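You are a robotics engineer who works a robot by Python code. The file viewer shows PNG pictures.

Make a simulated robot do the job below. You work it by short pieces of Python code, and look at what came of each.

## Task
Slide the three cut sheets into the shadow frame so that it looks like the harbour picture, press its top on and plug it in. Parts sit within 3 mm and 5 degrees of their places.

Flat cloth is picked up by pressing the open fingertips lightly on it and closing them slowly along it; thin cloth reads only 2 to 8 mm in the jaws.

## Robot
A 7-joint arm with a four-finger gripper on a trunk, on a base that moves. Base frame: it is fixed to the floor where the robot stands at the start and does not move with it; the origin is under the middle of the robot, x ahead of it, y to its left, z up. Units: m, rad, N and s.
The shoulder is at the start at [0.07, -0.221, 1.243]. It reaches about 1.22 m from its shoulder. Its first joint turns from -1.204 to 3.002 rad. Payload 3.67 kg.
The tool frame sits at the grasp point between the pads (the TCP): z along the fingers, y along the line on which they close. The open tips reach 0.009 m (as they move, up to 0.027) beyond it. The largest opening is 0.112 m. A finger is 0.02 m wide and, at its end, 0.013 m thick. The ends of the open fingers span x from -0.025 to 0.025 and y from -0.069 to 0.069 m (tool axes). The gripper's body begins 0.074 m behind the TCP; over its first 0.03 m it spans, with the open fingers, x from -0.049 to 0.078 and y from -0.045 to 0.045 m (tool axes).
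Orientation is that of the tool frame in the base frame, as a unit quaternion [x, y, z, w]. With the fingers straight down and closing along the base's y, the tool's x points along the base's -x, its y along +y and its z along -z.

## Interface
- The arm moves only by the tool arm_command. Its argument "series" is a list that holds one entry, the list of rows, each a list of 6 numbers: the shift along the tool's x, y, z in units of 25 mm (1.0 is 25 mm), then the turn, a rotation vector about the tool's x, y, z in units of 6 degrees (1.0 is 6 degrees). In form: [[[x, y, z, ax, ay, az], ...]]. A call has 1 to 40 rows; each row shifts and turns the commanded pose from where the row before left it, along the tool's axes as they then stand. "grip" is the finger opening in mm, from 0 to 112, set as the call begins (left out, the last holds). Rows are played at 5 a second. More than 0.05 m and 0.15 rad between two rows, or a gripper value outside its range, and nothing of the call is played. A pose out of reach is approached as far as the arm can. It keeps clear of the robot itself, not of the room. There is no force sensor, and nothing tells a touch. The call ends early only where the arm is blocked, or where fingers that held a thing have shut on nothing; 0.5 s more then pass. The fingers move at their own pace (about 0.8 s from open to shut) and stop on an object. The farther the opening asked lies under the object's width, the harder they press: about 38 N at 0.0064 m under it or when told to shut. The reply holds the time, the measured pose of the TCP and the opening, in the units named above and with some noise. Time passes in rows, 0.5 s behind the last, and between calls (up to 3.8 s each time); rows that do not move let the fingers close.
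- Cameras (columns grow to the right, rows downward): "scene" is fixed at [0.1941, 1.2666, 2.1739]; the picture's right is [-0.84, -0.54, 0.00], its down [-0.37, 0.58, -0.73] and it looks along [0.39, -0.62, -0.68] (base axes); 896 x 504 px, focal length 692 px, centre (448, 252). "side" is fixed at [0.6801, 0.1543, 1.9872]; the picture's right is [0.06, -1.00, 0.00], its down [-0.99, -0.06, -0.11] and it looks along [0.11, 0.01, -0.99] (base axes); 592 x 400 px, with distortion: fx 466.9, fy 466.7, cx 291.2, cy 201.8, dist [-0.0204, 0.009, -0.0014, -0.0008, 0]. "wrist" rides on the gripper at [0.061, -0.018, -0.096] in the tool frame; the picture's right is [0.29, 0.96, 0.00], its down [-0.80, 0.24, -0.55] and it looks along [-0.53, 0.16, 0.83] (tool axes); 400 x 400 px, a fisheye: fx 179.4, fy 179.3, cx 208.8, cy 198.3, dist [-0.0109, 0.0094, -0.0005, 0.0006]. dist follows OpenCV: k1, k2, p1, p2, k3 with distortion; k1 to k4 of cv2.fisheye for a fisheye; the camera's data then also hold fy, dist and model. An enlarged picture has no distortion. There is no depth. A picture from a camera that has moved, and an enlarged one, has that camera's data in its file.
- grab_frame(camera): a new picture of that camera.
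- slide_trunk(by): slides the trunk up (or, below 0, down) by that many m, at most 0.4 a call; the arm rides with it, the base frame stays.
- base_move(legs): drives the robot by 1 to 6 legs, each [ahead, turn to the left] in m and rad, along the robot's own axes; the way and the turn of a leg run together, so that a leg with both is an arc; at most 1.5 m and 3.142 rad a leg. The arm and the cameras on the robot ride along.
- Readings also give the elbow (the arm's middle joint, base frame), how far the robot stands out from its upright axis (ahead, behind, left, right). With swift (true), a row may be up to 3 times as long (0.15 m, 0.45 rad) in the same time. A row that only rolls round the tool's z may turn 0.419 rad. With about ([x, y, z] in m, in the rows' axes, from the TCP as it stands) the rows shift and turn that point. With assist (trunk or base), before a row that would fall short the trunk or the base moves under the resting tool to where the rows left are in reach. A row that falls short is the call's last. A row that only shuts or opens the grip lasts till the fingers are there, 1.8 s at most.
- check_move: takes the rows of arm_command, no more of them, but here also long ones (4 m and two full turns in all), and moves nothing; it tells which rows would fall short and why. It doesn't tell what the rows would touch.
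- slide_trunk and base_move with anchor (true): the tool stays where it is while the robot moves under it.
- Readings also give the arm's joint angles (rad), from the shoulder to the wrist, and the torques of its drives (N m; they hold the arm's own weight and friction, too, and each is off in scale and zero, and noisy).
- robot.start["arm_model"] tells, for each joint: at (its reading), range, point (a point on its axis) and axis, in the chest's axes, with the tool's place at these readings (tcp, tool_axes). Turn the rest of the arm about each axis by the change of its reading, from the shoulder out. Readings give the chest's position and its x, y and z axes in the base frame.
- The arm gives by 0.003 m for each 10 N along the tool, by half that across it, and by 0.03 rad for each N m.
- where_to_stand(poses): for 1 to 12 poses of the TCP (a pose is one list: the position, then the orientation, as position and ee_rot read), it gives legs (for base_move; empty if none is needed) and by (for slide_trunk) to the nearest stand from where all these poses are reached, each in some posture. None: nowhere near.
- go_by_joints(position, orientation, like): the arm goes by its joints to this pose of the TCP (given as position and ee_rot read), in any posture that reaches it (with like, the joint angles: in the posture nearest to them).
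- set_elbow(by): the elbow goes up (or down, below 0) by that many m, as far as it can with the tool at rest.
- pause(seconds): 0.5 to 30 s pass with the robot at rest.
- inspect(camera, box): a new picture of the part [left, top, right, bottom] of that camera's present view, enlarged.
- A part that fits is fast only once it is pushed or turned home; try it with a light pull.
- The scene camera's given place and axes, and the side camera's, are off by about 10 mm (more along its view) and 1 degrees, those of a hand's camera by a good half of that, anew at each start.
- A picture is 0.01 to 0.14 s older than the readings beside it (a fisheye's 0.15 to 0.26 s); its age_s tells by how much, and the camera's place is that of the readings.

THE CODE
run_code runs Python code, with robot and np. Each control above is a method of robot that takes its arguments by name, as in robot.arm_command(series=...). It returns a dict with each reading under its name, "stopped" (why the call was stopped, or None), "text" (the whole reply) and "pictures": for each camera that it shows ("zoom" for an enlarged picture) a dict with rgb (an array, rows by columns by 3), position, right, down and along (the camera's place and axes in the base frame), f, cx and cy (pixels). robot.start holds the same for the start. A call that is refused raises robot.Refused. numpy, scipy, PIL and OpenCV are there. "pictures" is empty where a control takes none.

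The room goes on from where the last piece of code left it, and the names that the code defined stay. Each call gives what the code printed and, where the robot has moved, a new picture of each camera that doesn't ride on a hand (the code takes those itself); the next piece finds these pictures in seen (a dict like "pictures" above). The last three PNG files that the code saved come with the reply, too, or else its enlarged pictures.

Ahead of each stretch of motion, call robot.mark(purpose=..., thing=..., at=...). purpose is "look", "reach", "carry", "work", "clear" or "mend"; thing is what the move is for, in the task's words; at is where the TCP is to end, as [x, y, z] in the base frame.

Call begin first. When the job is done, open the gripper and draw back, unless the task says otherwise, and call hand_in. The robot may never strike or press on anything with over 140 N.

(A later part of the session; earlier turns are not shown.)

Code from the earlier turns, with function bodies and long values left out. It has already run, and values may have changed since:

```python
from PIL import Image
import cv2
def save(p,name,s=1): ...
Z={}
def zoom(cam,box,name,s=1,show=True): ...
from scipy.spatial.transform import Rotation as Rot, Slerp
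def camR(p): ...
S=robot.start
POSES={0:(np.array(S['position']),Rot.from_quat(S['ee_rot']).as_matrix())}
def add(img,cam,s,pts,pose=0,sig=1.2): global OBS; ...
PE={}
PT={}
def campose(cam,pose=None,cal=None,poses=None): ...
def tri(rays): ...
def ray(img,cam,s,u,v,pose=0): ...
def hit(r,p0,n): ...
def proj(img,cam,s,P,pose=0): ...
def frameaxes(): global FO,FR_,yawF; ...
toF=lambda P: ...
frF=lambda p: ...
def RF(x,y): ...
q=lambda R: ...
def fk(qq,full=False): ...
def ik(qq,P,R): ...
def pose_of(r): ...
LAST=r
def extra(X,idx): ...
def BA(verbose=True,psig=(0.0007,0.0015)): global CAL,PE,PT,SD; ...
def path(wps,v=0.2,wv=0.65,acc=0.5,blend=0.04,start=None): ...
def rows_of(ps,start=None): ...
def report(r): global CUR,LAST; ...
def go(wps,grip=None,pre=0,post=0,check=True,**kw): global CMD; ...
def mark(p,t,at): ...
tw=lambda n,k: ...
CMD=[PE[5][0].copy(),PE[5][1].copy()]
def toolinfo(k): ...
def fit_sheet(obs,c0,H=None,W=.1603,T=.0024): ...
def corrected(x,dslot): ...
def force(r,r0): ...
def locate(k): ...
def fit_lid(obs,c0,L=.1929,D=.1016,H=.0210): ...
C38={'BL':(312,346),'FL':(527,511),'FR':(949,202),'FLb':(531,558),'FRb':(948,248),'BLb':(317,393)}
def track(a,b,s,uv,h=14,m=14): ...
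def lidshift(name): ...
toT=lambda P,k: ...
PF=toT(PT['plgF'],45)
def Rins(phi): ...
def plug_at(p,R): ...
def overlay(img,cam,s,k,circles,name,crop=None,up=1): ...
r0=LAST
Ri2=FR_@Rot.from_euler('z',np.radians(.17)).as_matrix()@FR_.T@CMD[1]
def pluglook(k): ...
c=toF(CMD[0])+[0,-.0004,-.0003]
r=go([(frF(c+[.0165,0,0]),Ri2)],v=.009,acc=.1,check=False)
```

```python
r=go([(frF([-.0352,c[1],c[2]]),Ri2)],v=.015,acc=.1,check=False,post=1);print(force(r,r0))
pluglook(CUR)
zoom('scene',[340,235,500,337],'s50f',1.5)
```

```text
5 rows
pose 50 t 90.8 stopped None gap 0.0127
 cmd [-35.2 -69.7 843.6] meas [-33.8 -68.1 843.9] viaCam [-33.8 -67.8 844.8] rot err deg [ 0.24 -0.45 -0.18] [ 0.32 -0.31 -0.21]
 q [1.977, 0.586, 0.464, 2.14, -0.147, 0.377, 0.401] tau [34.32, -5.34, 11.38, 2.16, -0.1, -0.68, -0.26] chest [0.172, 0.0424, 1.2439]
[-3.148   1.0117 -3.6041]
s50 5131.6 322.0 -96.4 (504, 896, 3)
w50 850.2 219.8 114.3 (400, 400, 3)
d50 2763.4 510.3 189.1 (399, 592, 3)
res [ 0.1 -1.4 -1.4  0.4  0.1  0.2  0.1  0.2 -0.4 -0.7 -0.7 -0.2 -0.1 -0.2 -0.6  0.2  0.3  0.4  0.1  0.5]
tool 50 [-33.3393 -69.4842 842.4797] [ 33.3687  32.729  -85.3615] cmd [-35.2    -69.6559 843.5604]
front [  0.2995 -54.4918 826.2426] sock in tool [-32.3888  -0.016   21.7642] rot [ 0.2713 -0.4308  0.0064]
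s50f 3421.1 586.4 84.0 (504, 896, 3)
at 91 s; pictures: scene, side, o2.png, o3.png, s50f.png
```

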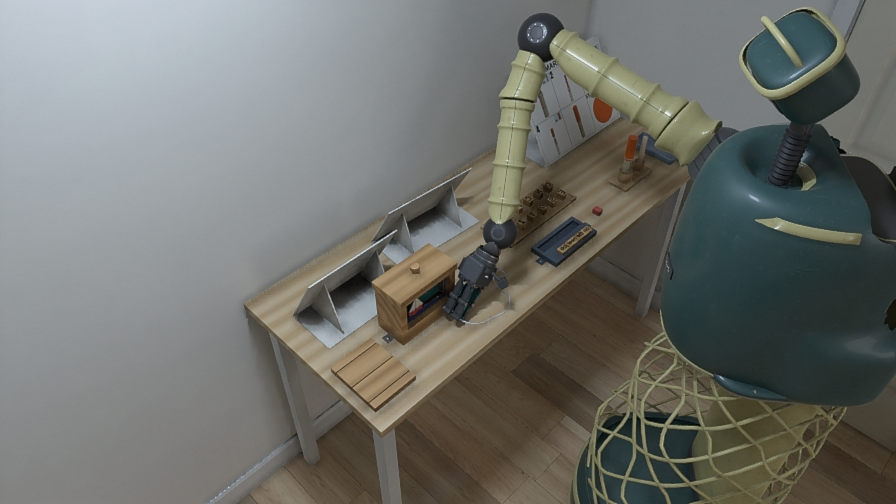

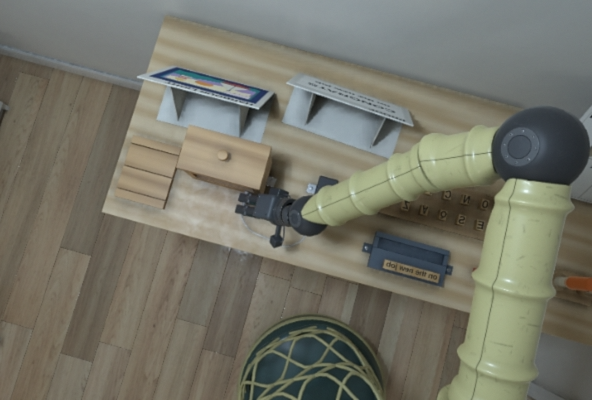

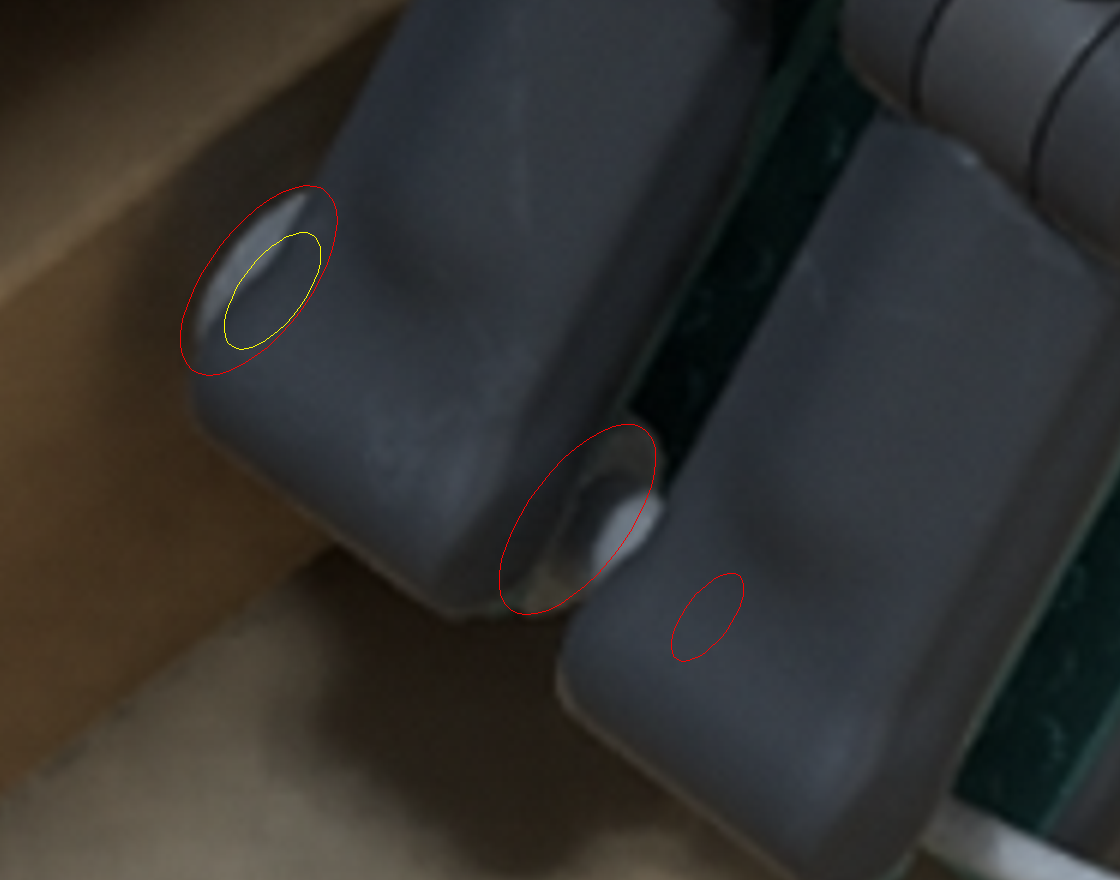

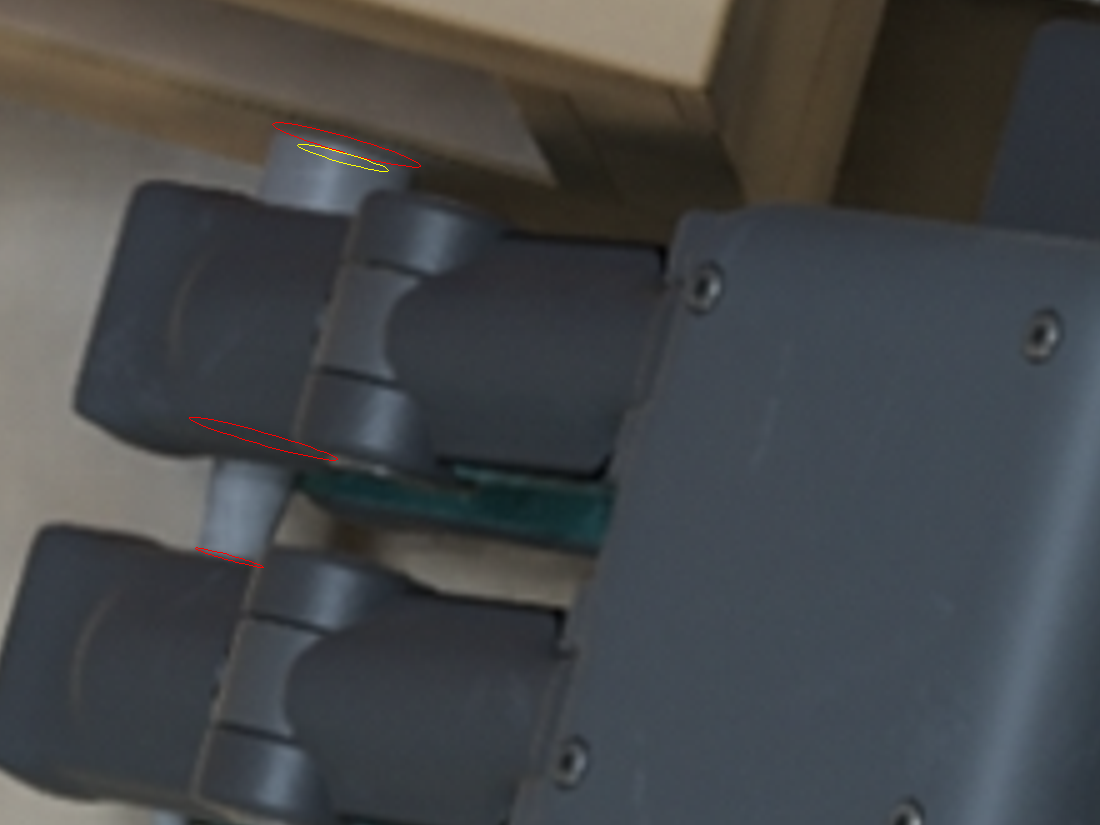

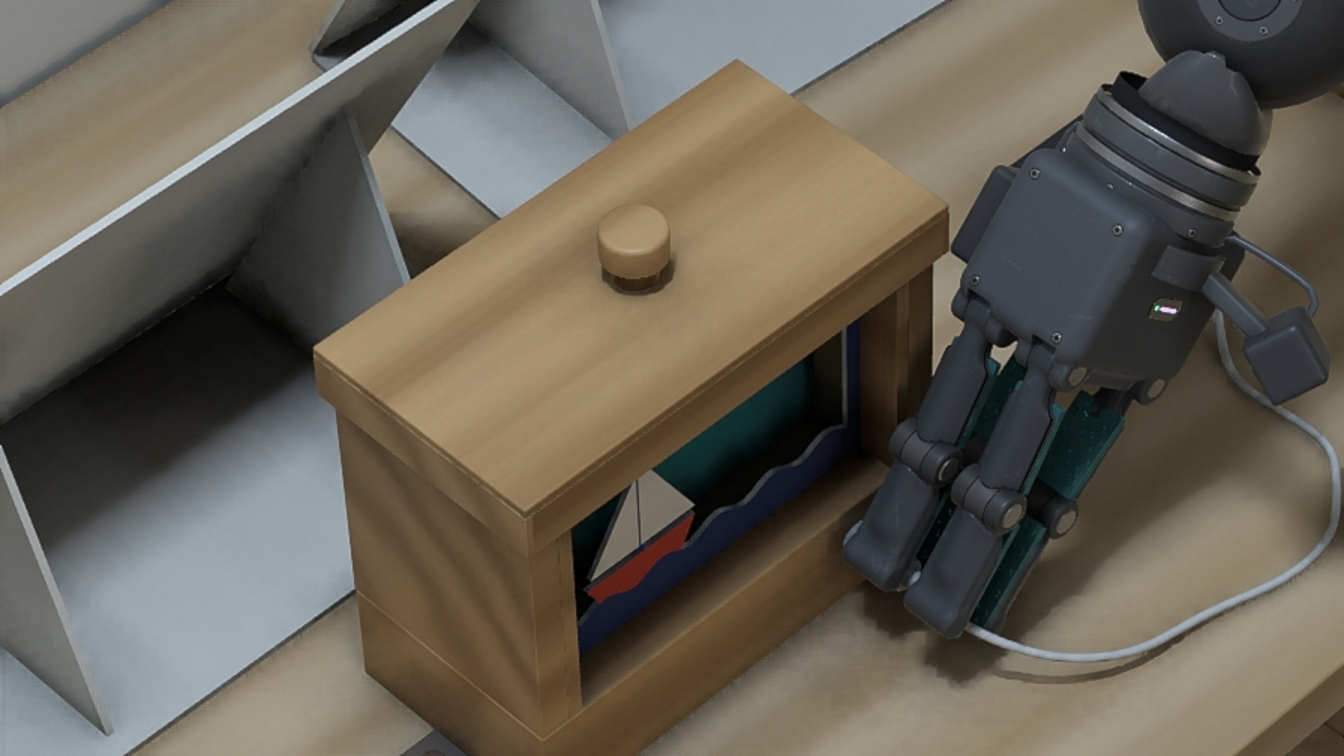

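```python
Rend=FR_@Rot.from_euler('y',np.radians(-25)).as_matrix()@FR_.T@Rins(35)
Pend=frF([-.16,-.07,.915])
mark('clear','plug',Pend)
r=go([],grip=24,post=2)
r=go([(CMD[0]+CMD[1]@[.003,0,-.035],CMD[1])],v=.06,acc=.25,check=False)
zoom('scene',[405,255,545,340],'s52',1.5)
zoom('side',[205,170,335,260],'d52',2)
save(Z['wfull'],'w.png',2)
```

```text
2 rows
pose 51 t 91.6 stopped None gap 0.0242
 cmd [-35.2 -69.7 843.6] meas [-35.8 -70.2 843.5] viaCam [-36.5 -69.3 846.4] rot err deg [-0.03  0.04 -0.24] [-0.12  0.01 -0.13]
 q [1.983, 0.583, 0.463, 2.142, -0.14, 0.37, 0.405] tau [37.07, -4.8, 12.48, -0.54, -0.15, 0.17, -0.3] chest [0.1717, 0.0423, 1.2439]
5 rows
pose 52 t 93.2 stopped None gap 0.0242
 cmd [-38.1 -93.1 869.6] meas [-38.  -94.2 871.3] viaCam [-38.3 -93.2 871.2] rot err deg [-0.03  0.04 -0.24] [ 0.02 -0.01 -0.27]
 q [2.056, 0.62, 0.422, 2.204, -0.134, 0.363, 0.394] tau [34.86, -6.64, 12.0, -0.76, -0.05, 0.31, -0.24] chest [0.1715, 0.042, 1.2439]
s52 4105.3 287.9 -17.8 (504, 896, 3)
d52 2066.4 389.8 140.6 (399, 592, 3)
at 93 s; pictures: scene, side, s52.png, d52.png, w.png
```

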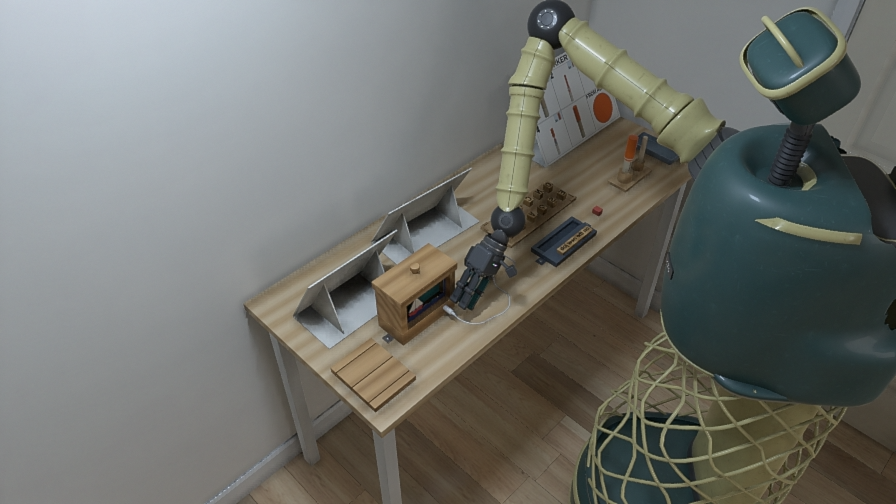

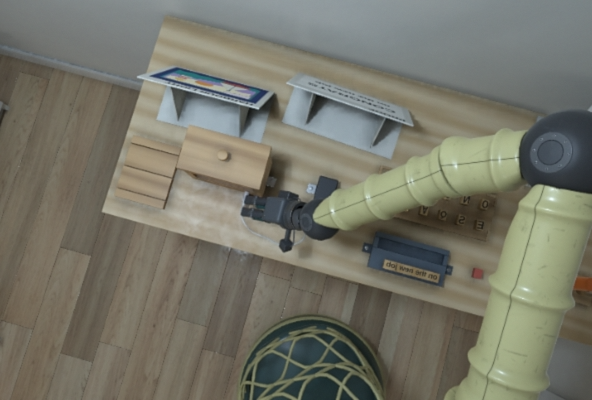

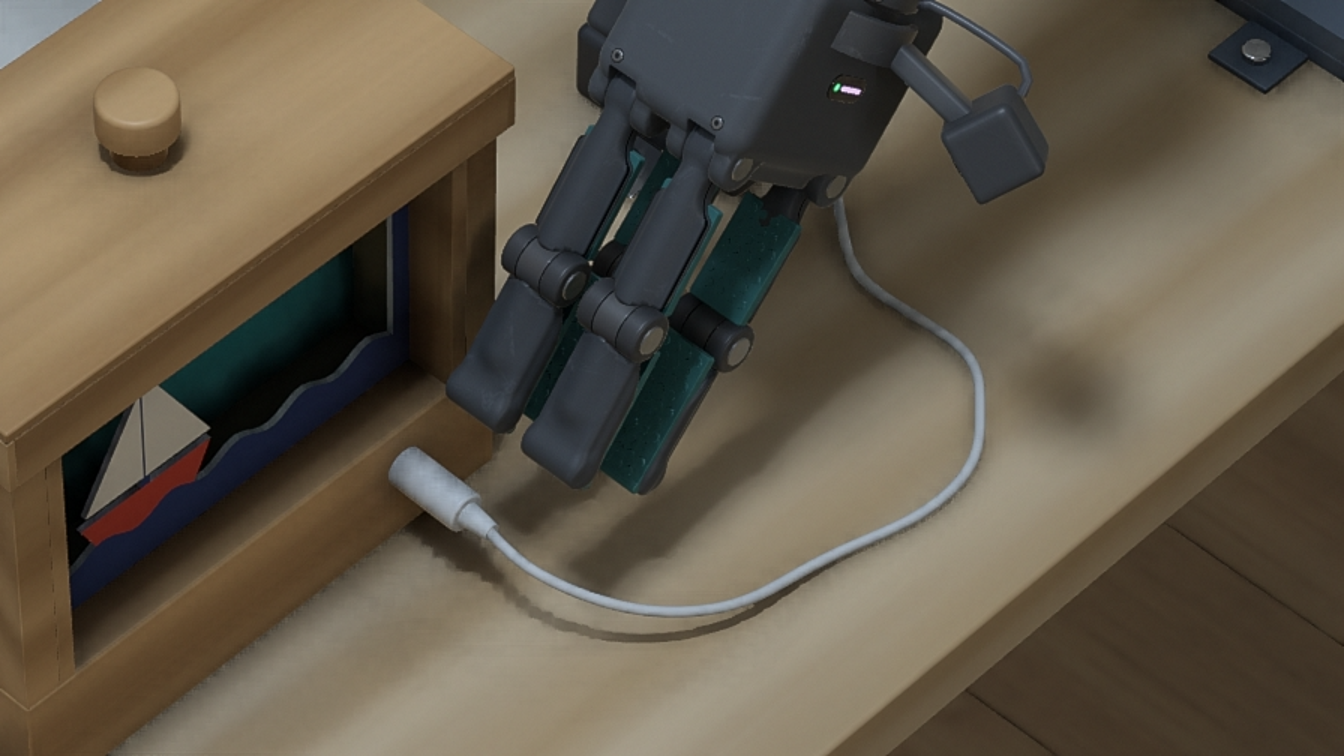

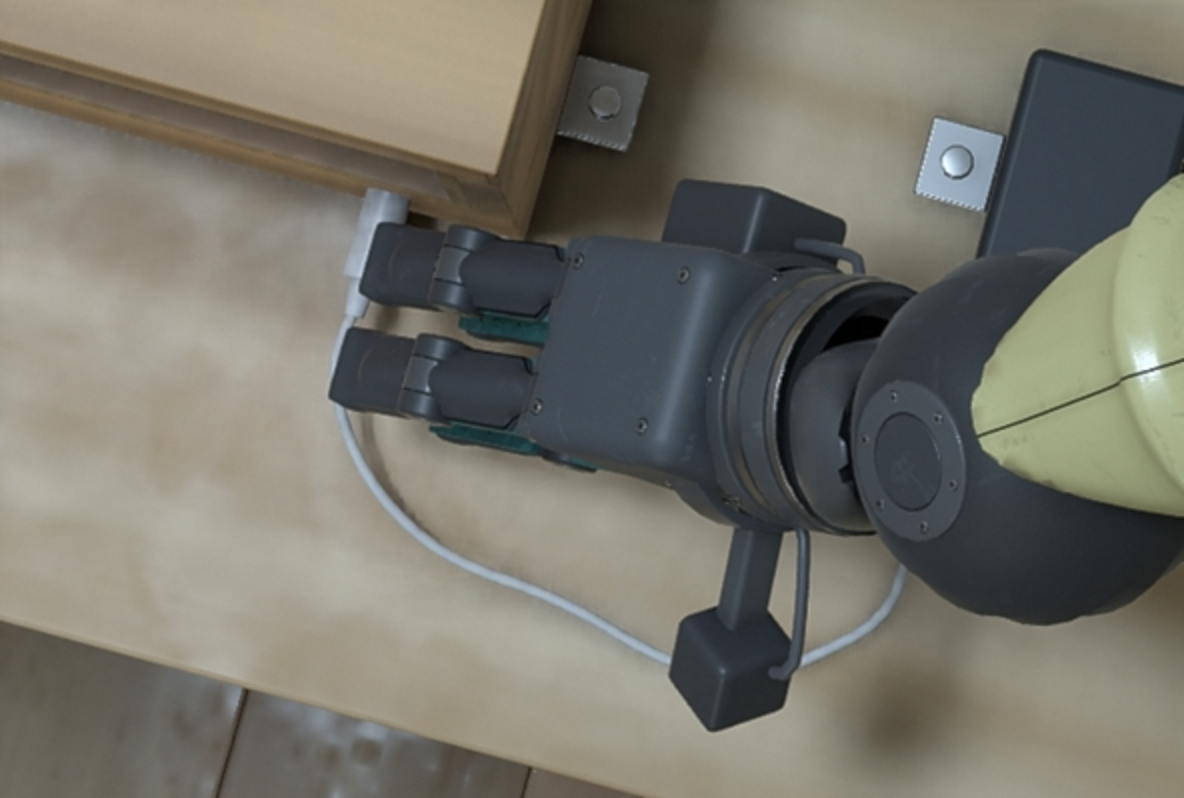

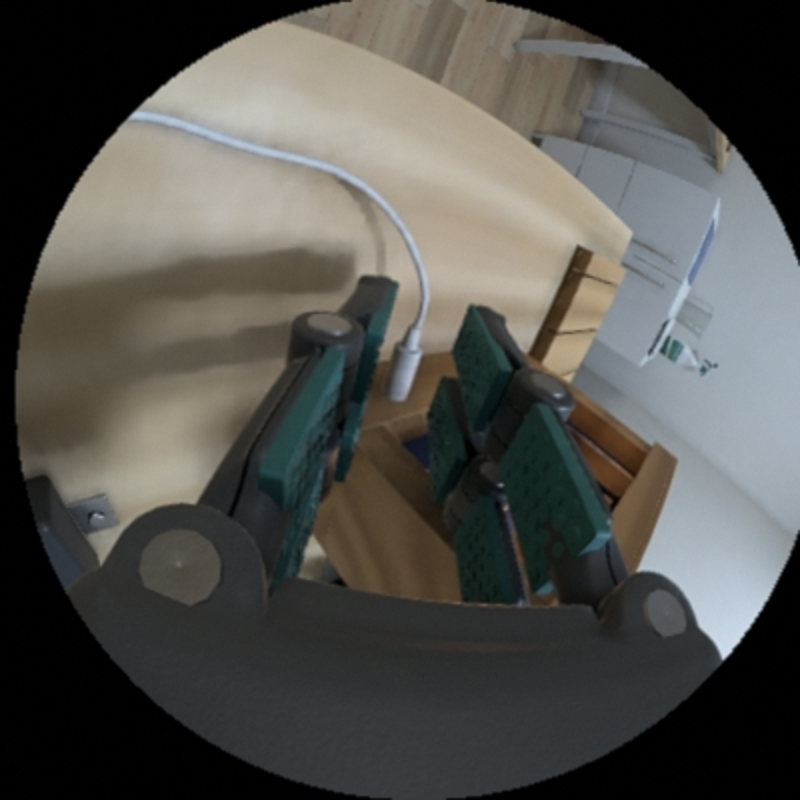

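```python
r=go([(Pend,Rend)],v=.14,acc=.3,grip=112)
save(Z['wfull'],'w.png',2)
p=zoom('wrist',[135,170,275,310],'w53',show=False)
Image.fromarray(p['rgb']).resize((1000,1000),Image.BICUBIC).rotate(165,Image.BICUBIC).save('w53.png')
zoom('scene',[340,235,500,337],'s53',1.5)
print({n:track('s38','s53',1.5,C38[n]) for n in ['BL','FL','FR']})
```

```text
check: every row is in reach
8 rows
pose 53 t 95.3 stopped None gap 0.1121
 cmd [-160.  -70.  915.] meas [-160.2  -67.9  913.4] viaCam [-160.3  -68.4  914.3] rot err deg [ 0.18 -0.13 -0.09] [ 0.1  -0.14 -0.08]
 q [2.185, 0.068, 0.466, 2.433, 0.293, 0.963, 0.363] tau [33.48, 3.38, 6.24, -0.56, -0.23, 0.74, -0.28] chest [0.1722, 0.0434, 1.2415]
w53 414.5 212.1 74.2 (400, 400, 3)
s53 3421.1 586.4 84.0 (504, 896, 3)
{'BL': array([0.75, 2.25]), 'FL': array([0.75, 2.25]), 'FR': array([-21.   ,  17.625])}
at 95 s; pictures: scene, side, w.png, w53.png, s53.png
```

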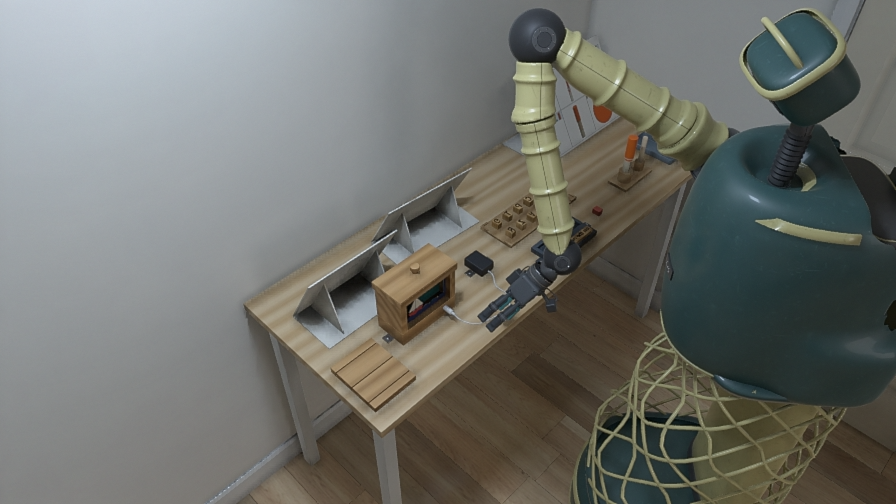

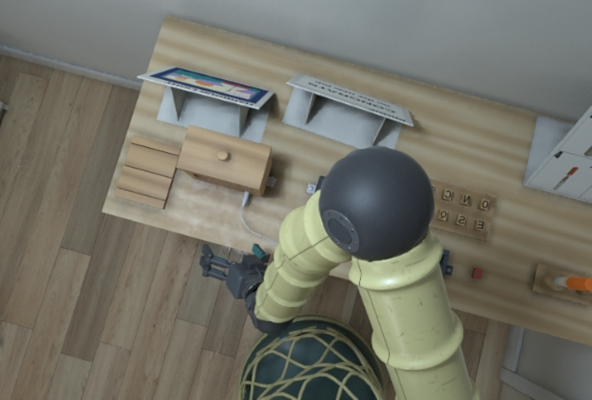

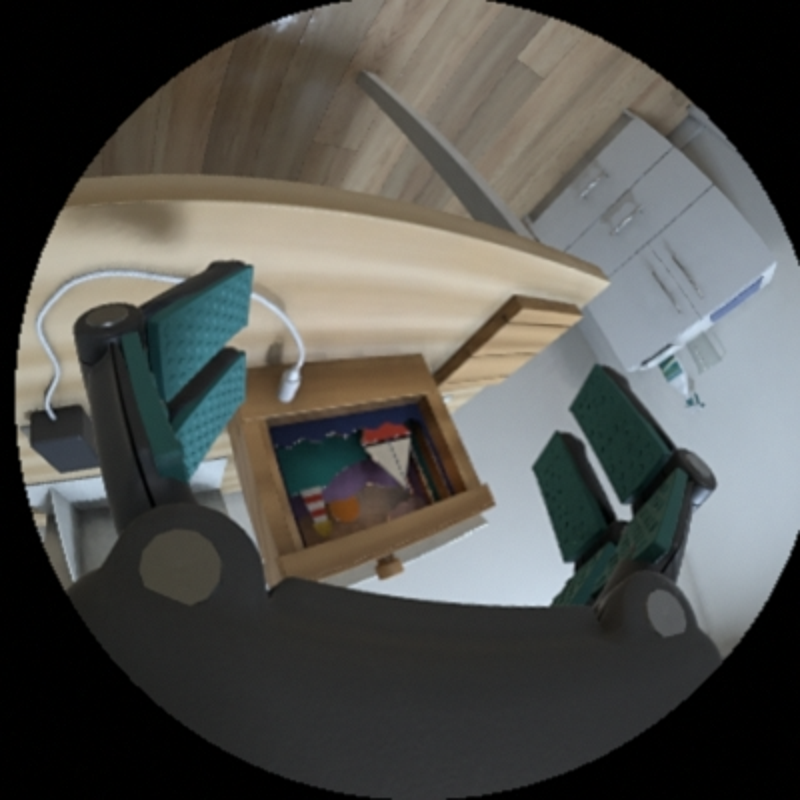

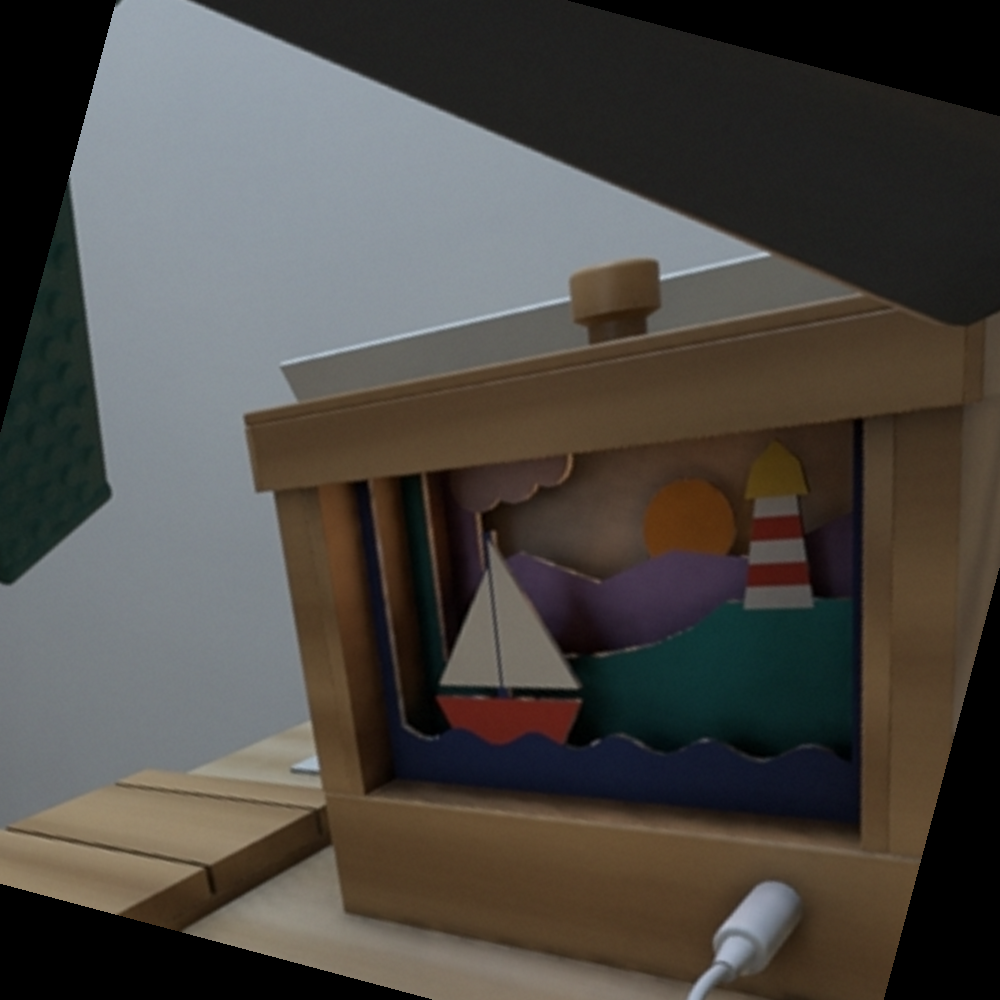

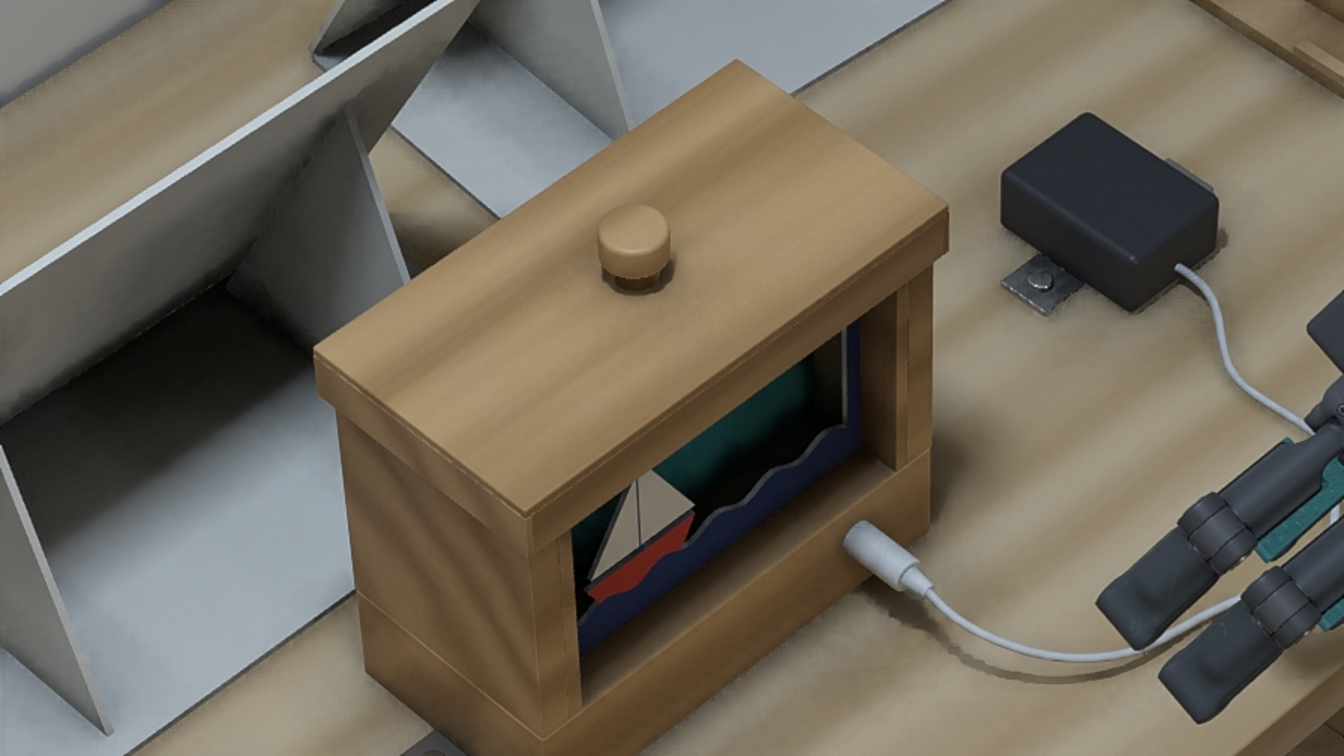

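```python
zoom('side',[222,178,272,212],'d53p',2)
zoom('side',[175,122,290,200],'d53',2)
A=S['pictures']['side']['rgb'].astype(np.float32);B=robot.grab_frame(camera='side')['pictures']['side']['rgb'].astype(np.float32)
for n,(u,v) in {'front of frame':(205,200),'front 2':(190,215),'left of rack':(125,150),'behind card':(230,45),'floor':(80,300)}.items():
    a=A[v-4:v+4,u-4:u+4].mean((0,1));b=B[v-4:v+4,u-4:u+4].mean((0,1));print(n,a.round(),b.round(),(b/a).round(3))
for k in (46,47,48,49,50): print(k,Z['d%d'%k]['rgb'][130:200,20:120].mean((0,1)).round(1),Z['d%d'%k]['rgb'][5:40,150:300].mean((0,1)).round(1))
save(np.hstack([Z['d48']['rgb'],Z['d50']['rgb']]),'cmp.png')
```

```text
d53p 5473.3 814.1 279.2 (399, 592, 3)
d53 2384.8 595.8 407.8 (399, 592, 3)
front of frame [173. 172. 158.] [174. 169. 156.] [1.004 0.981 0.987]
front 2 [176. 174. 161.] [178. 174. 160.] [1.012 0.999 0.998]
left of rack [136. 132. 117.] [148. 143. 125.] [1.091 1.081 1.072]
behind card [144. 136. 113.] [144. 136. 114.] [0.999 1.    1.001]
floor [102.  94.  81.] [101.  93.  81.] [0.993 0.992 0.99 ]
46 [151.4 148.  133.8] [176.7 163.9 139.9]
47 [151.2 147.9 133.7] [176.8 164.  139.9]
48 [151.3 147.9 133.7] [176.8 164.1 139.9]
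49 [151.7 144.4 131.7] [176.8 164.  139.9]
50 [151.7 144.4 131.6] [176.8 164.  139.9]
at 95 s; pictures: d53p.png, d53.png, cmp.png
```

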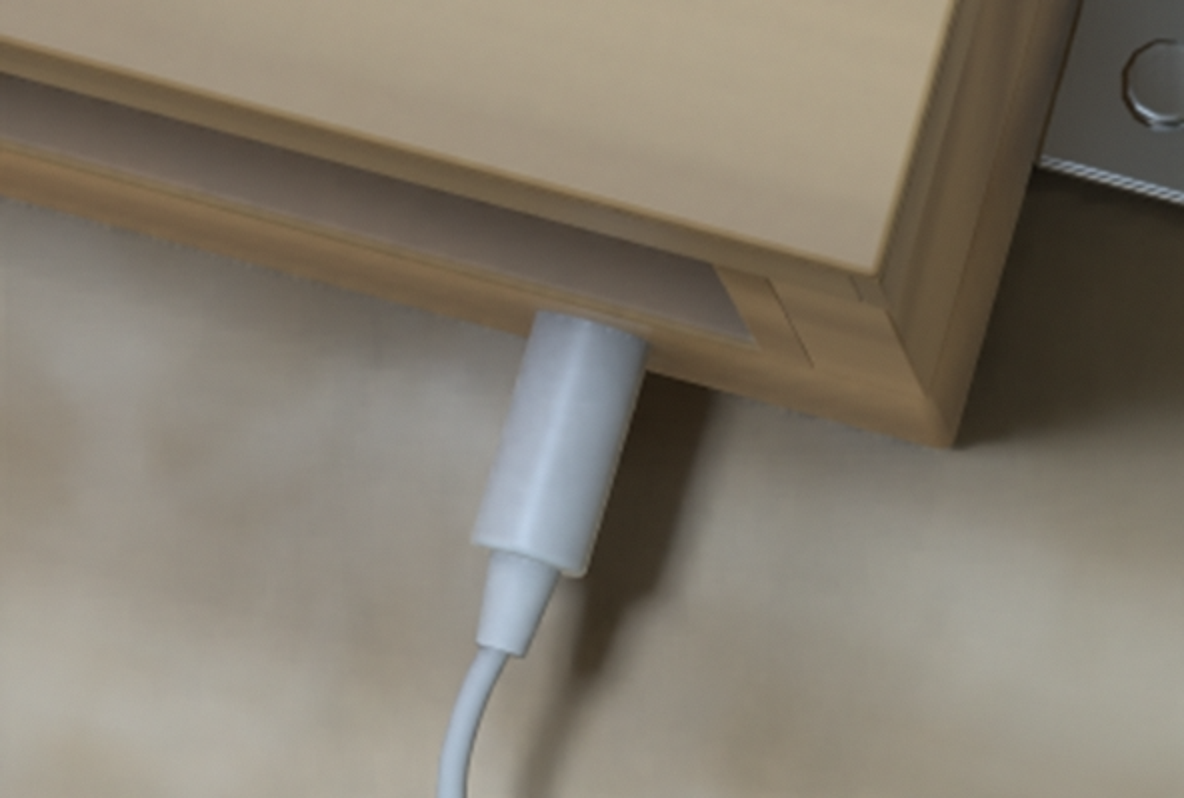

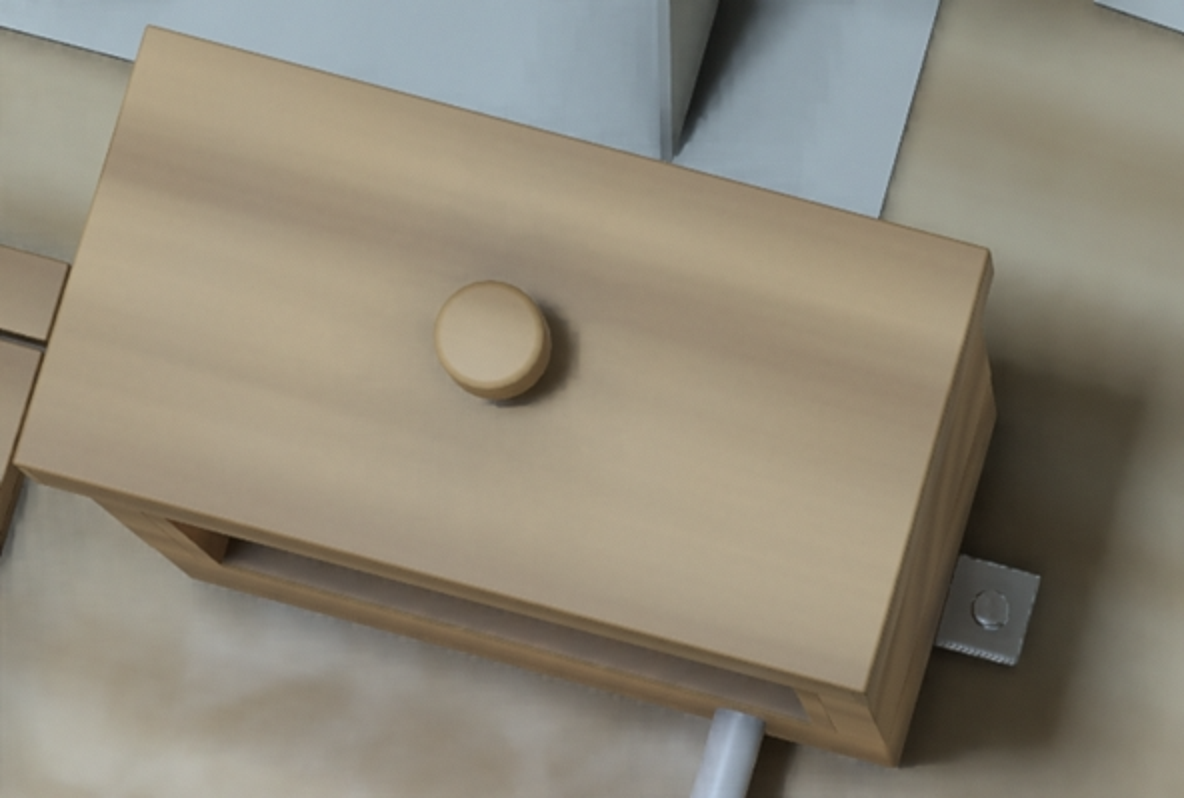

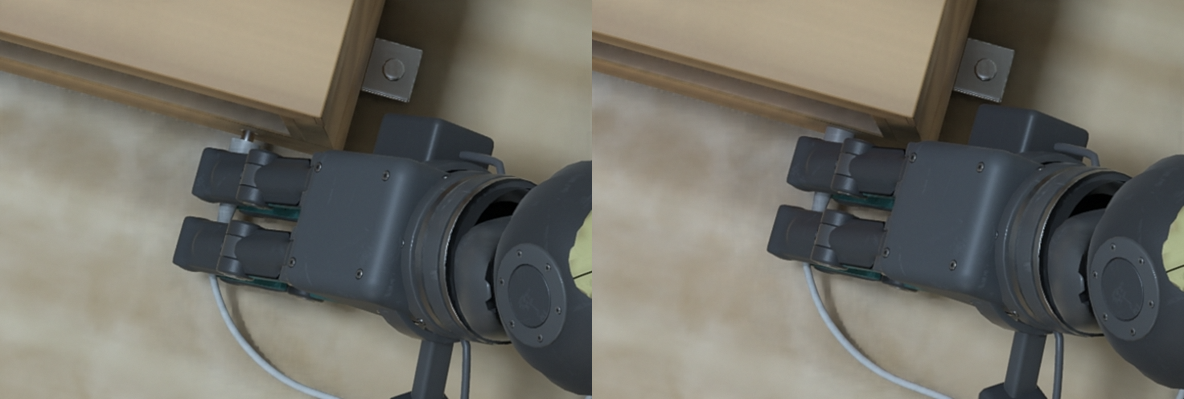

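Request:
hand_in()

```text
Handed in.
```

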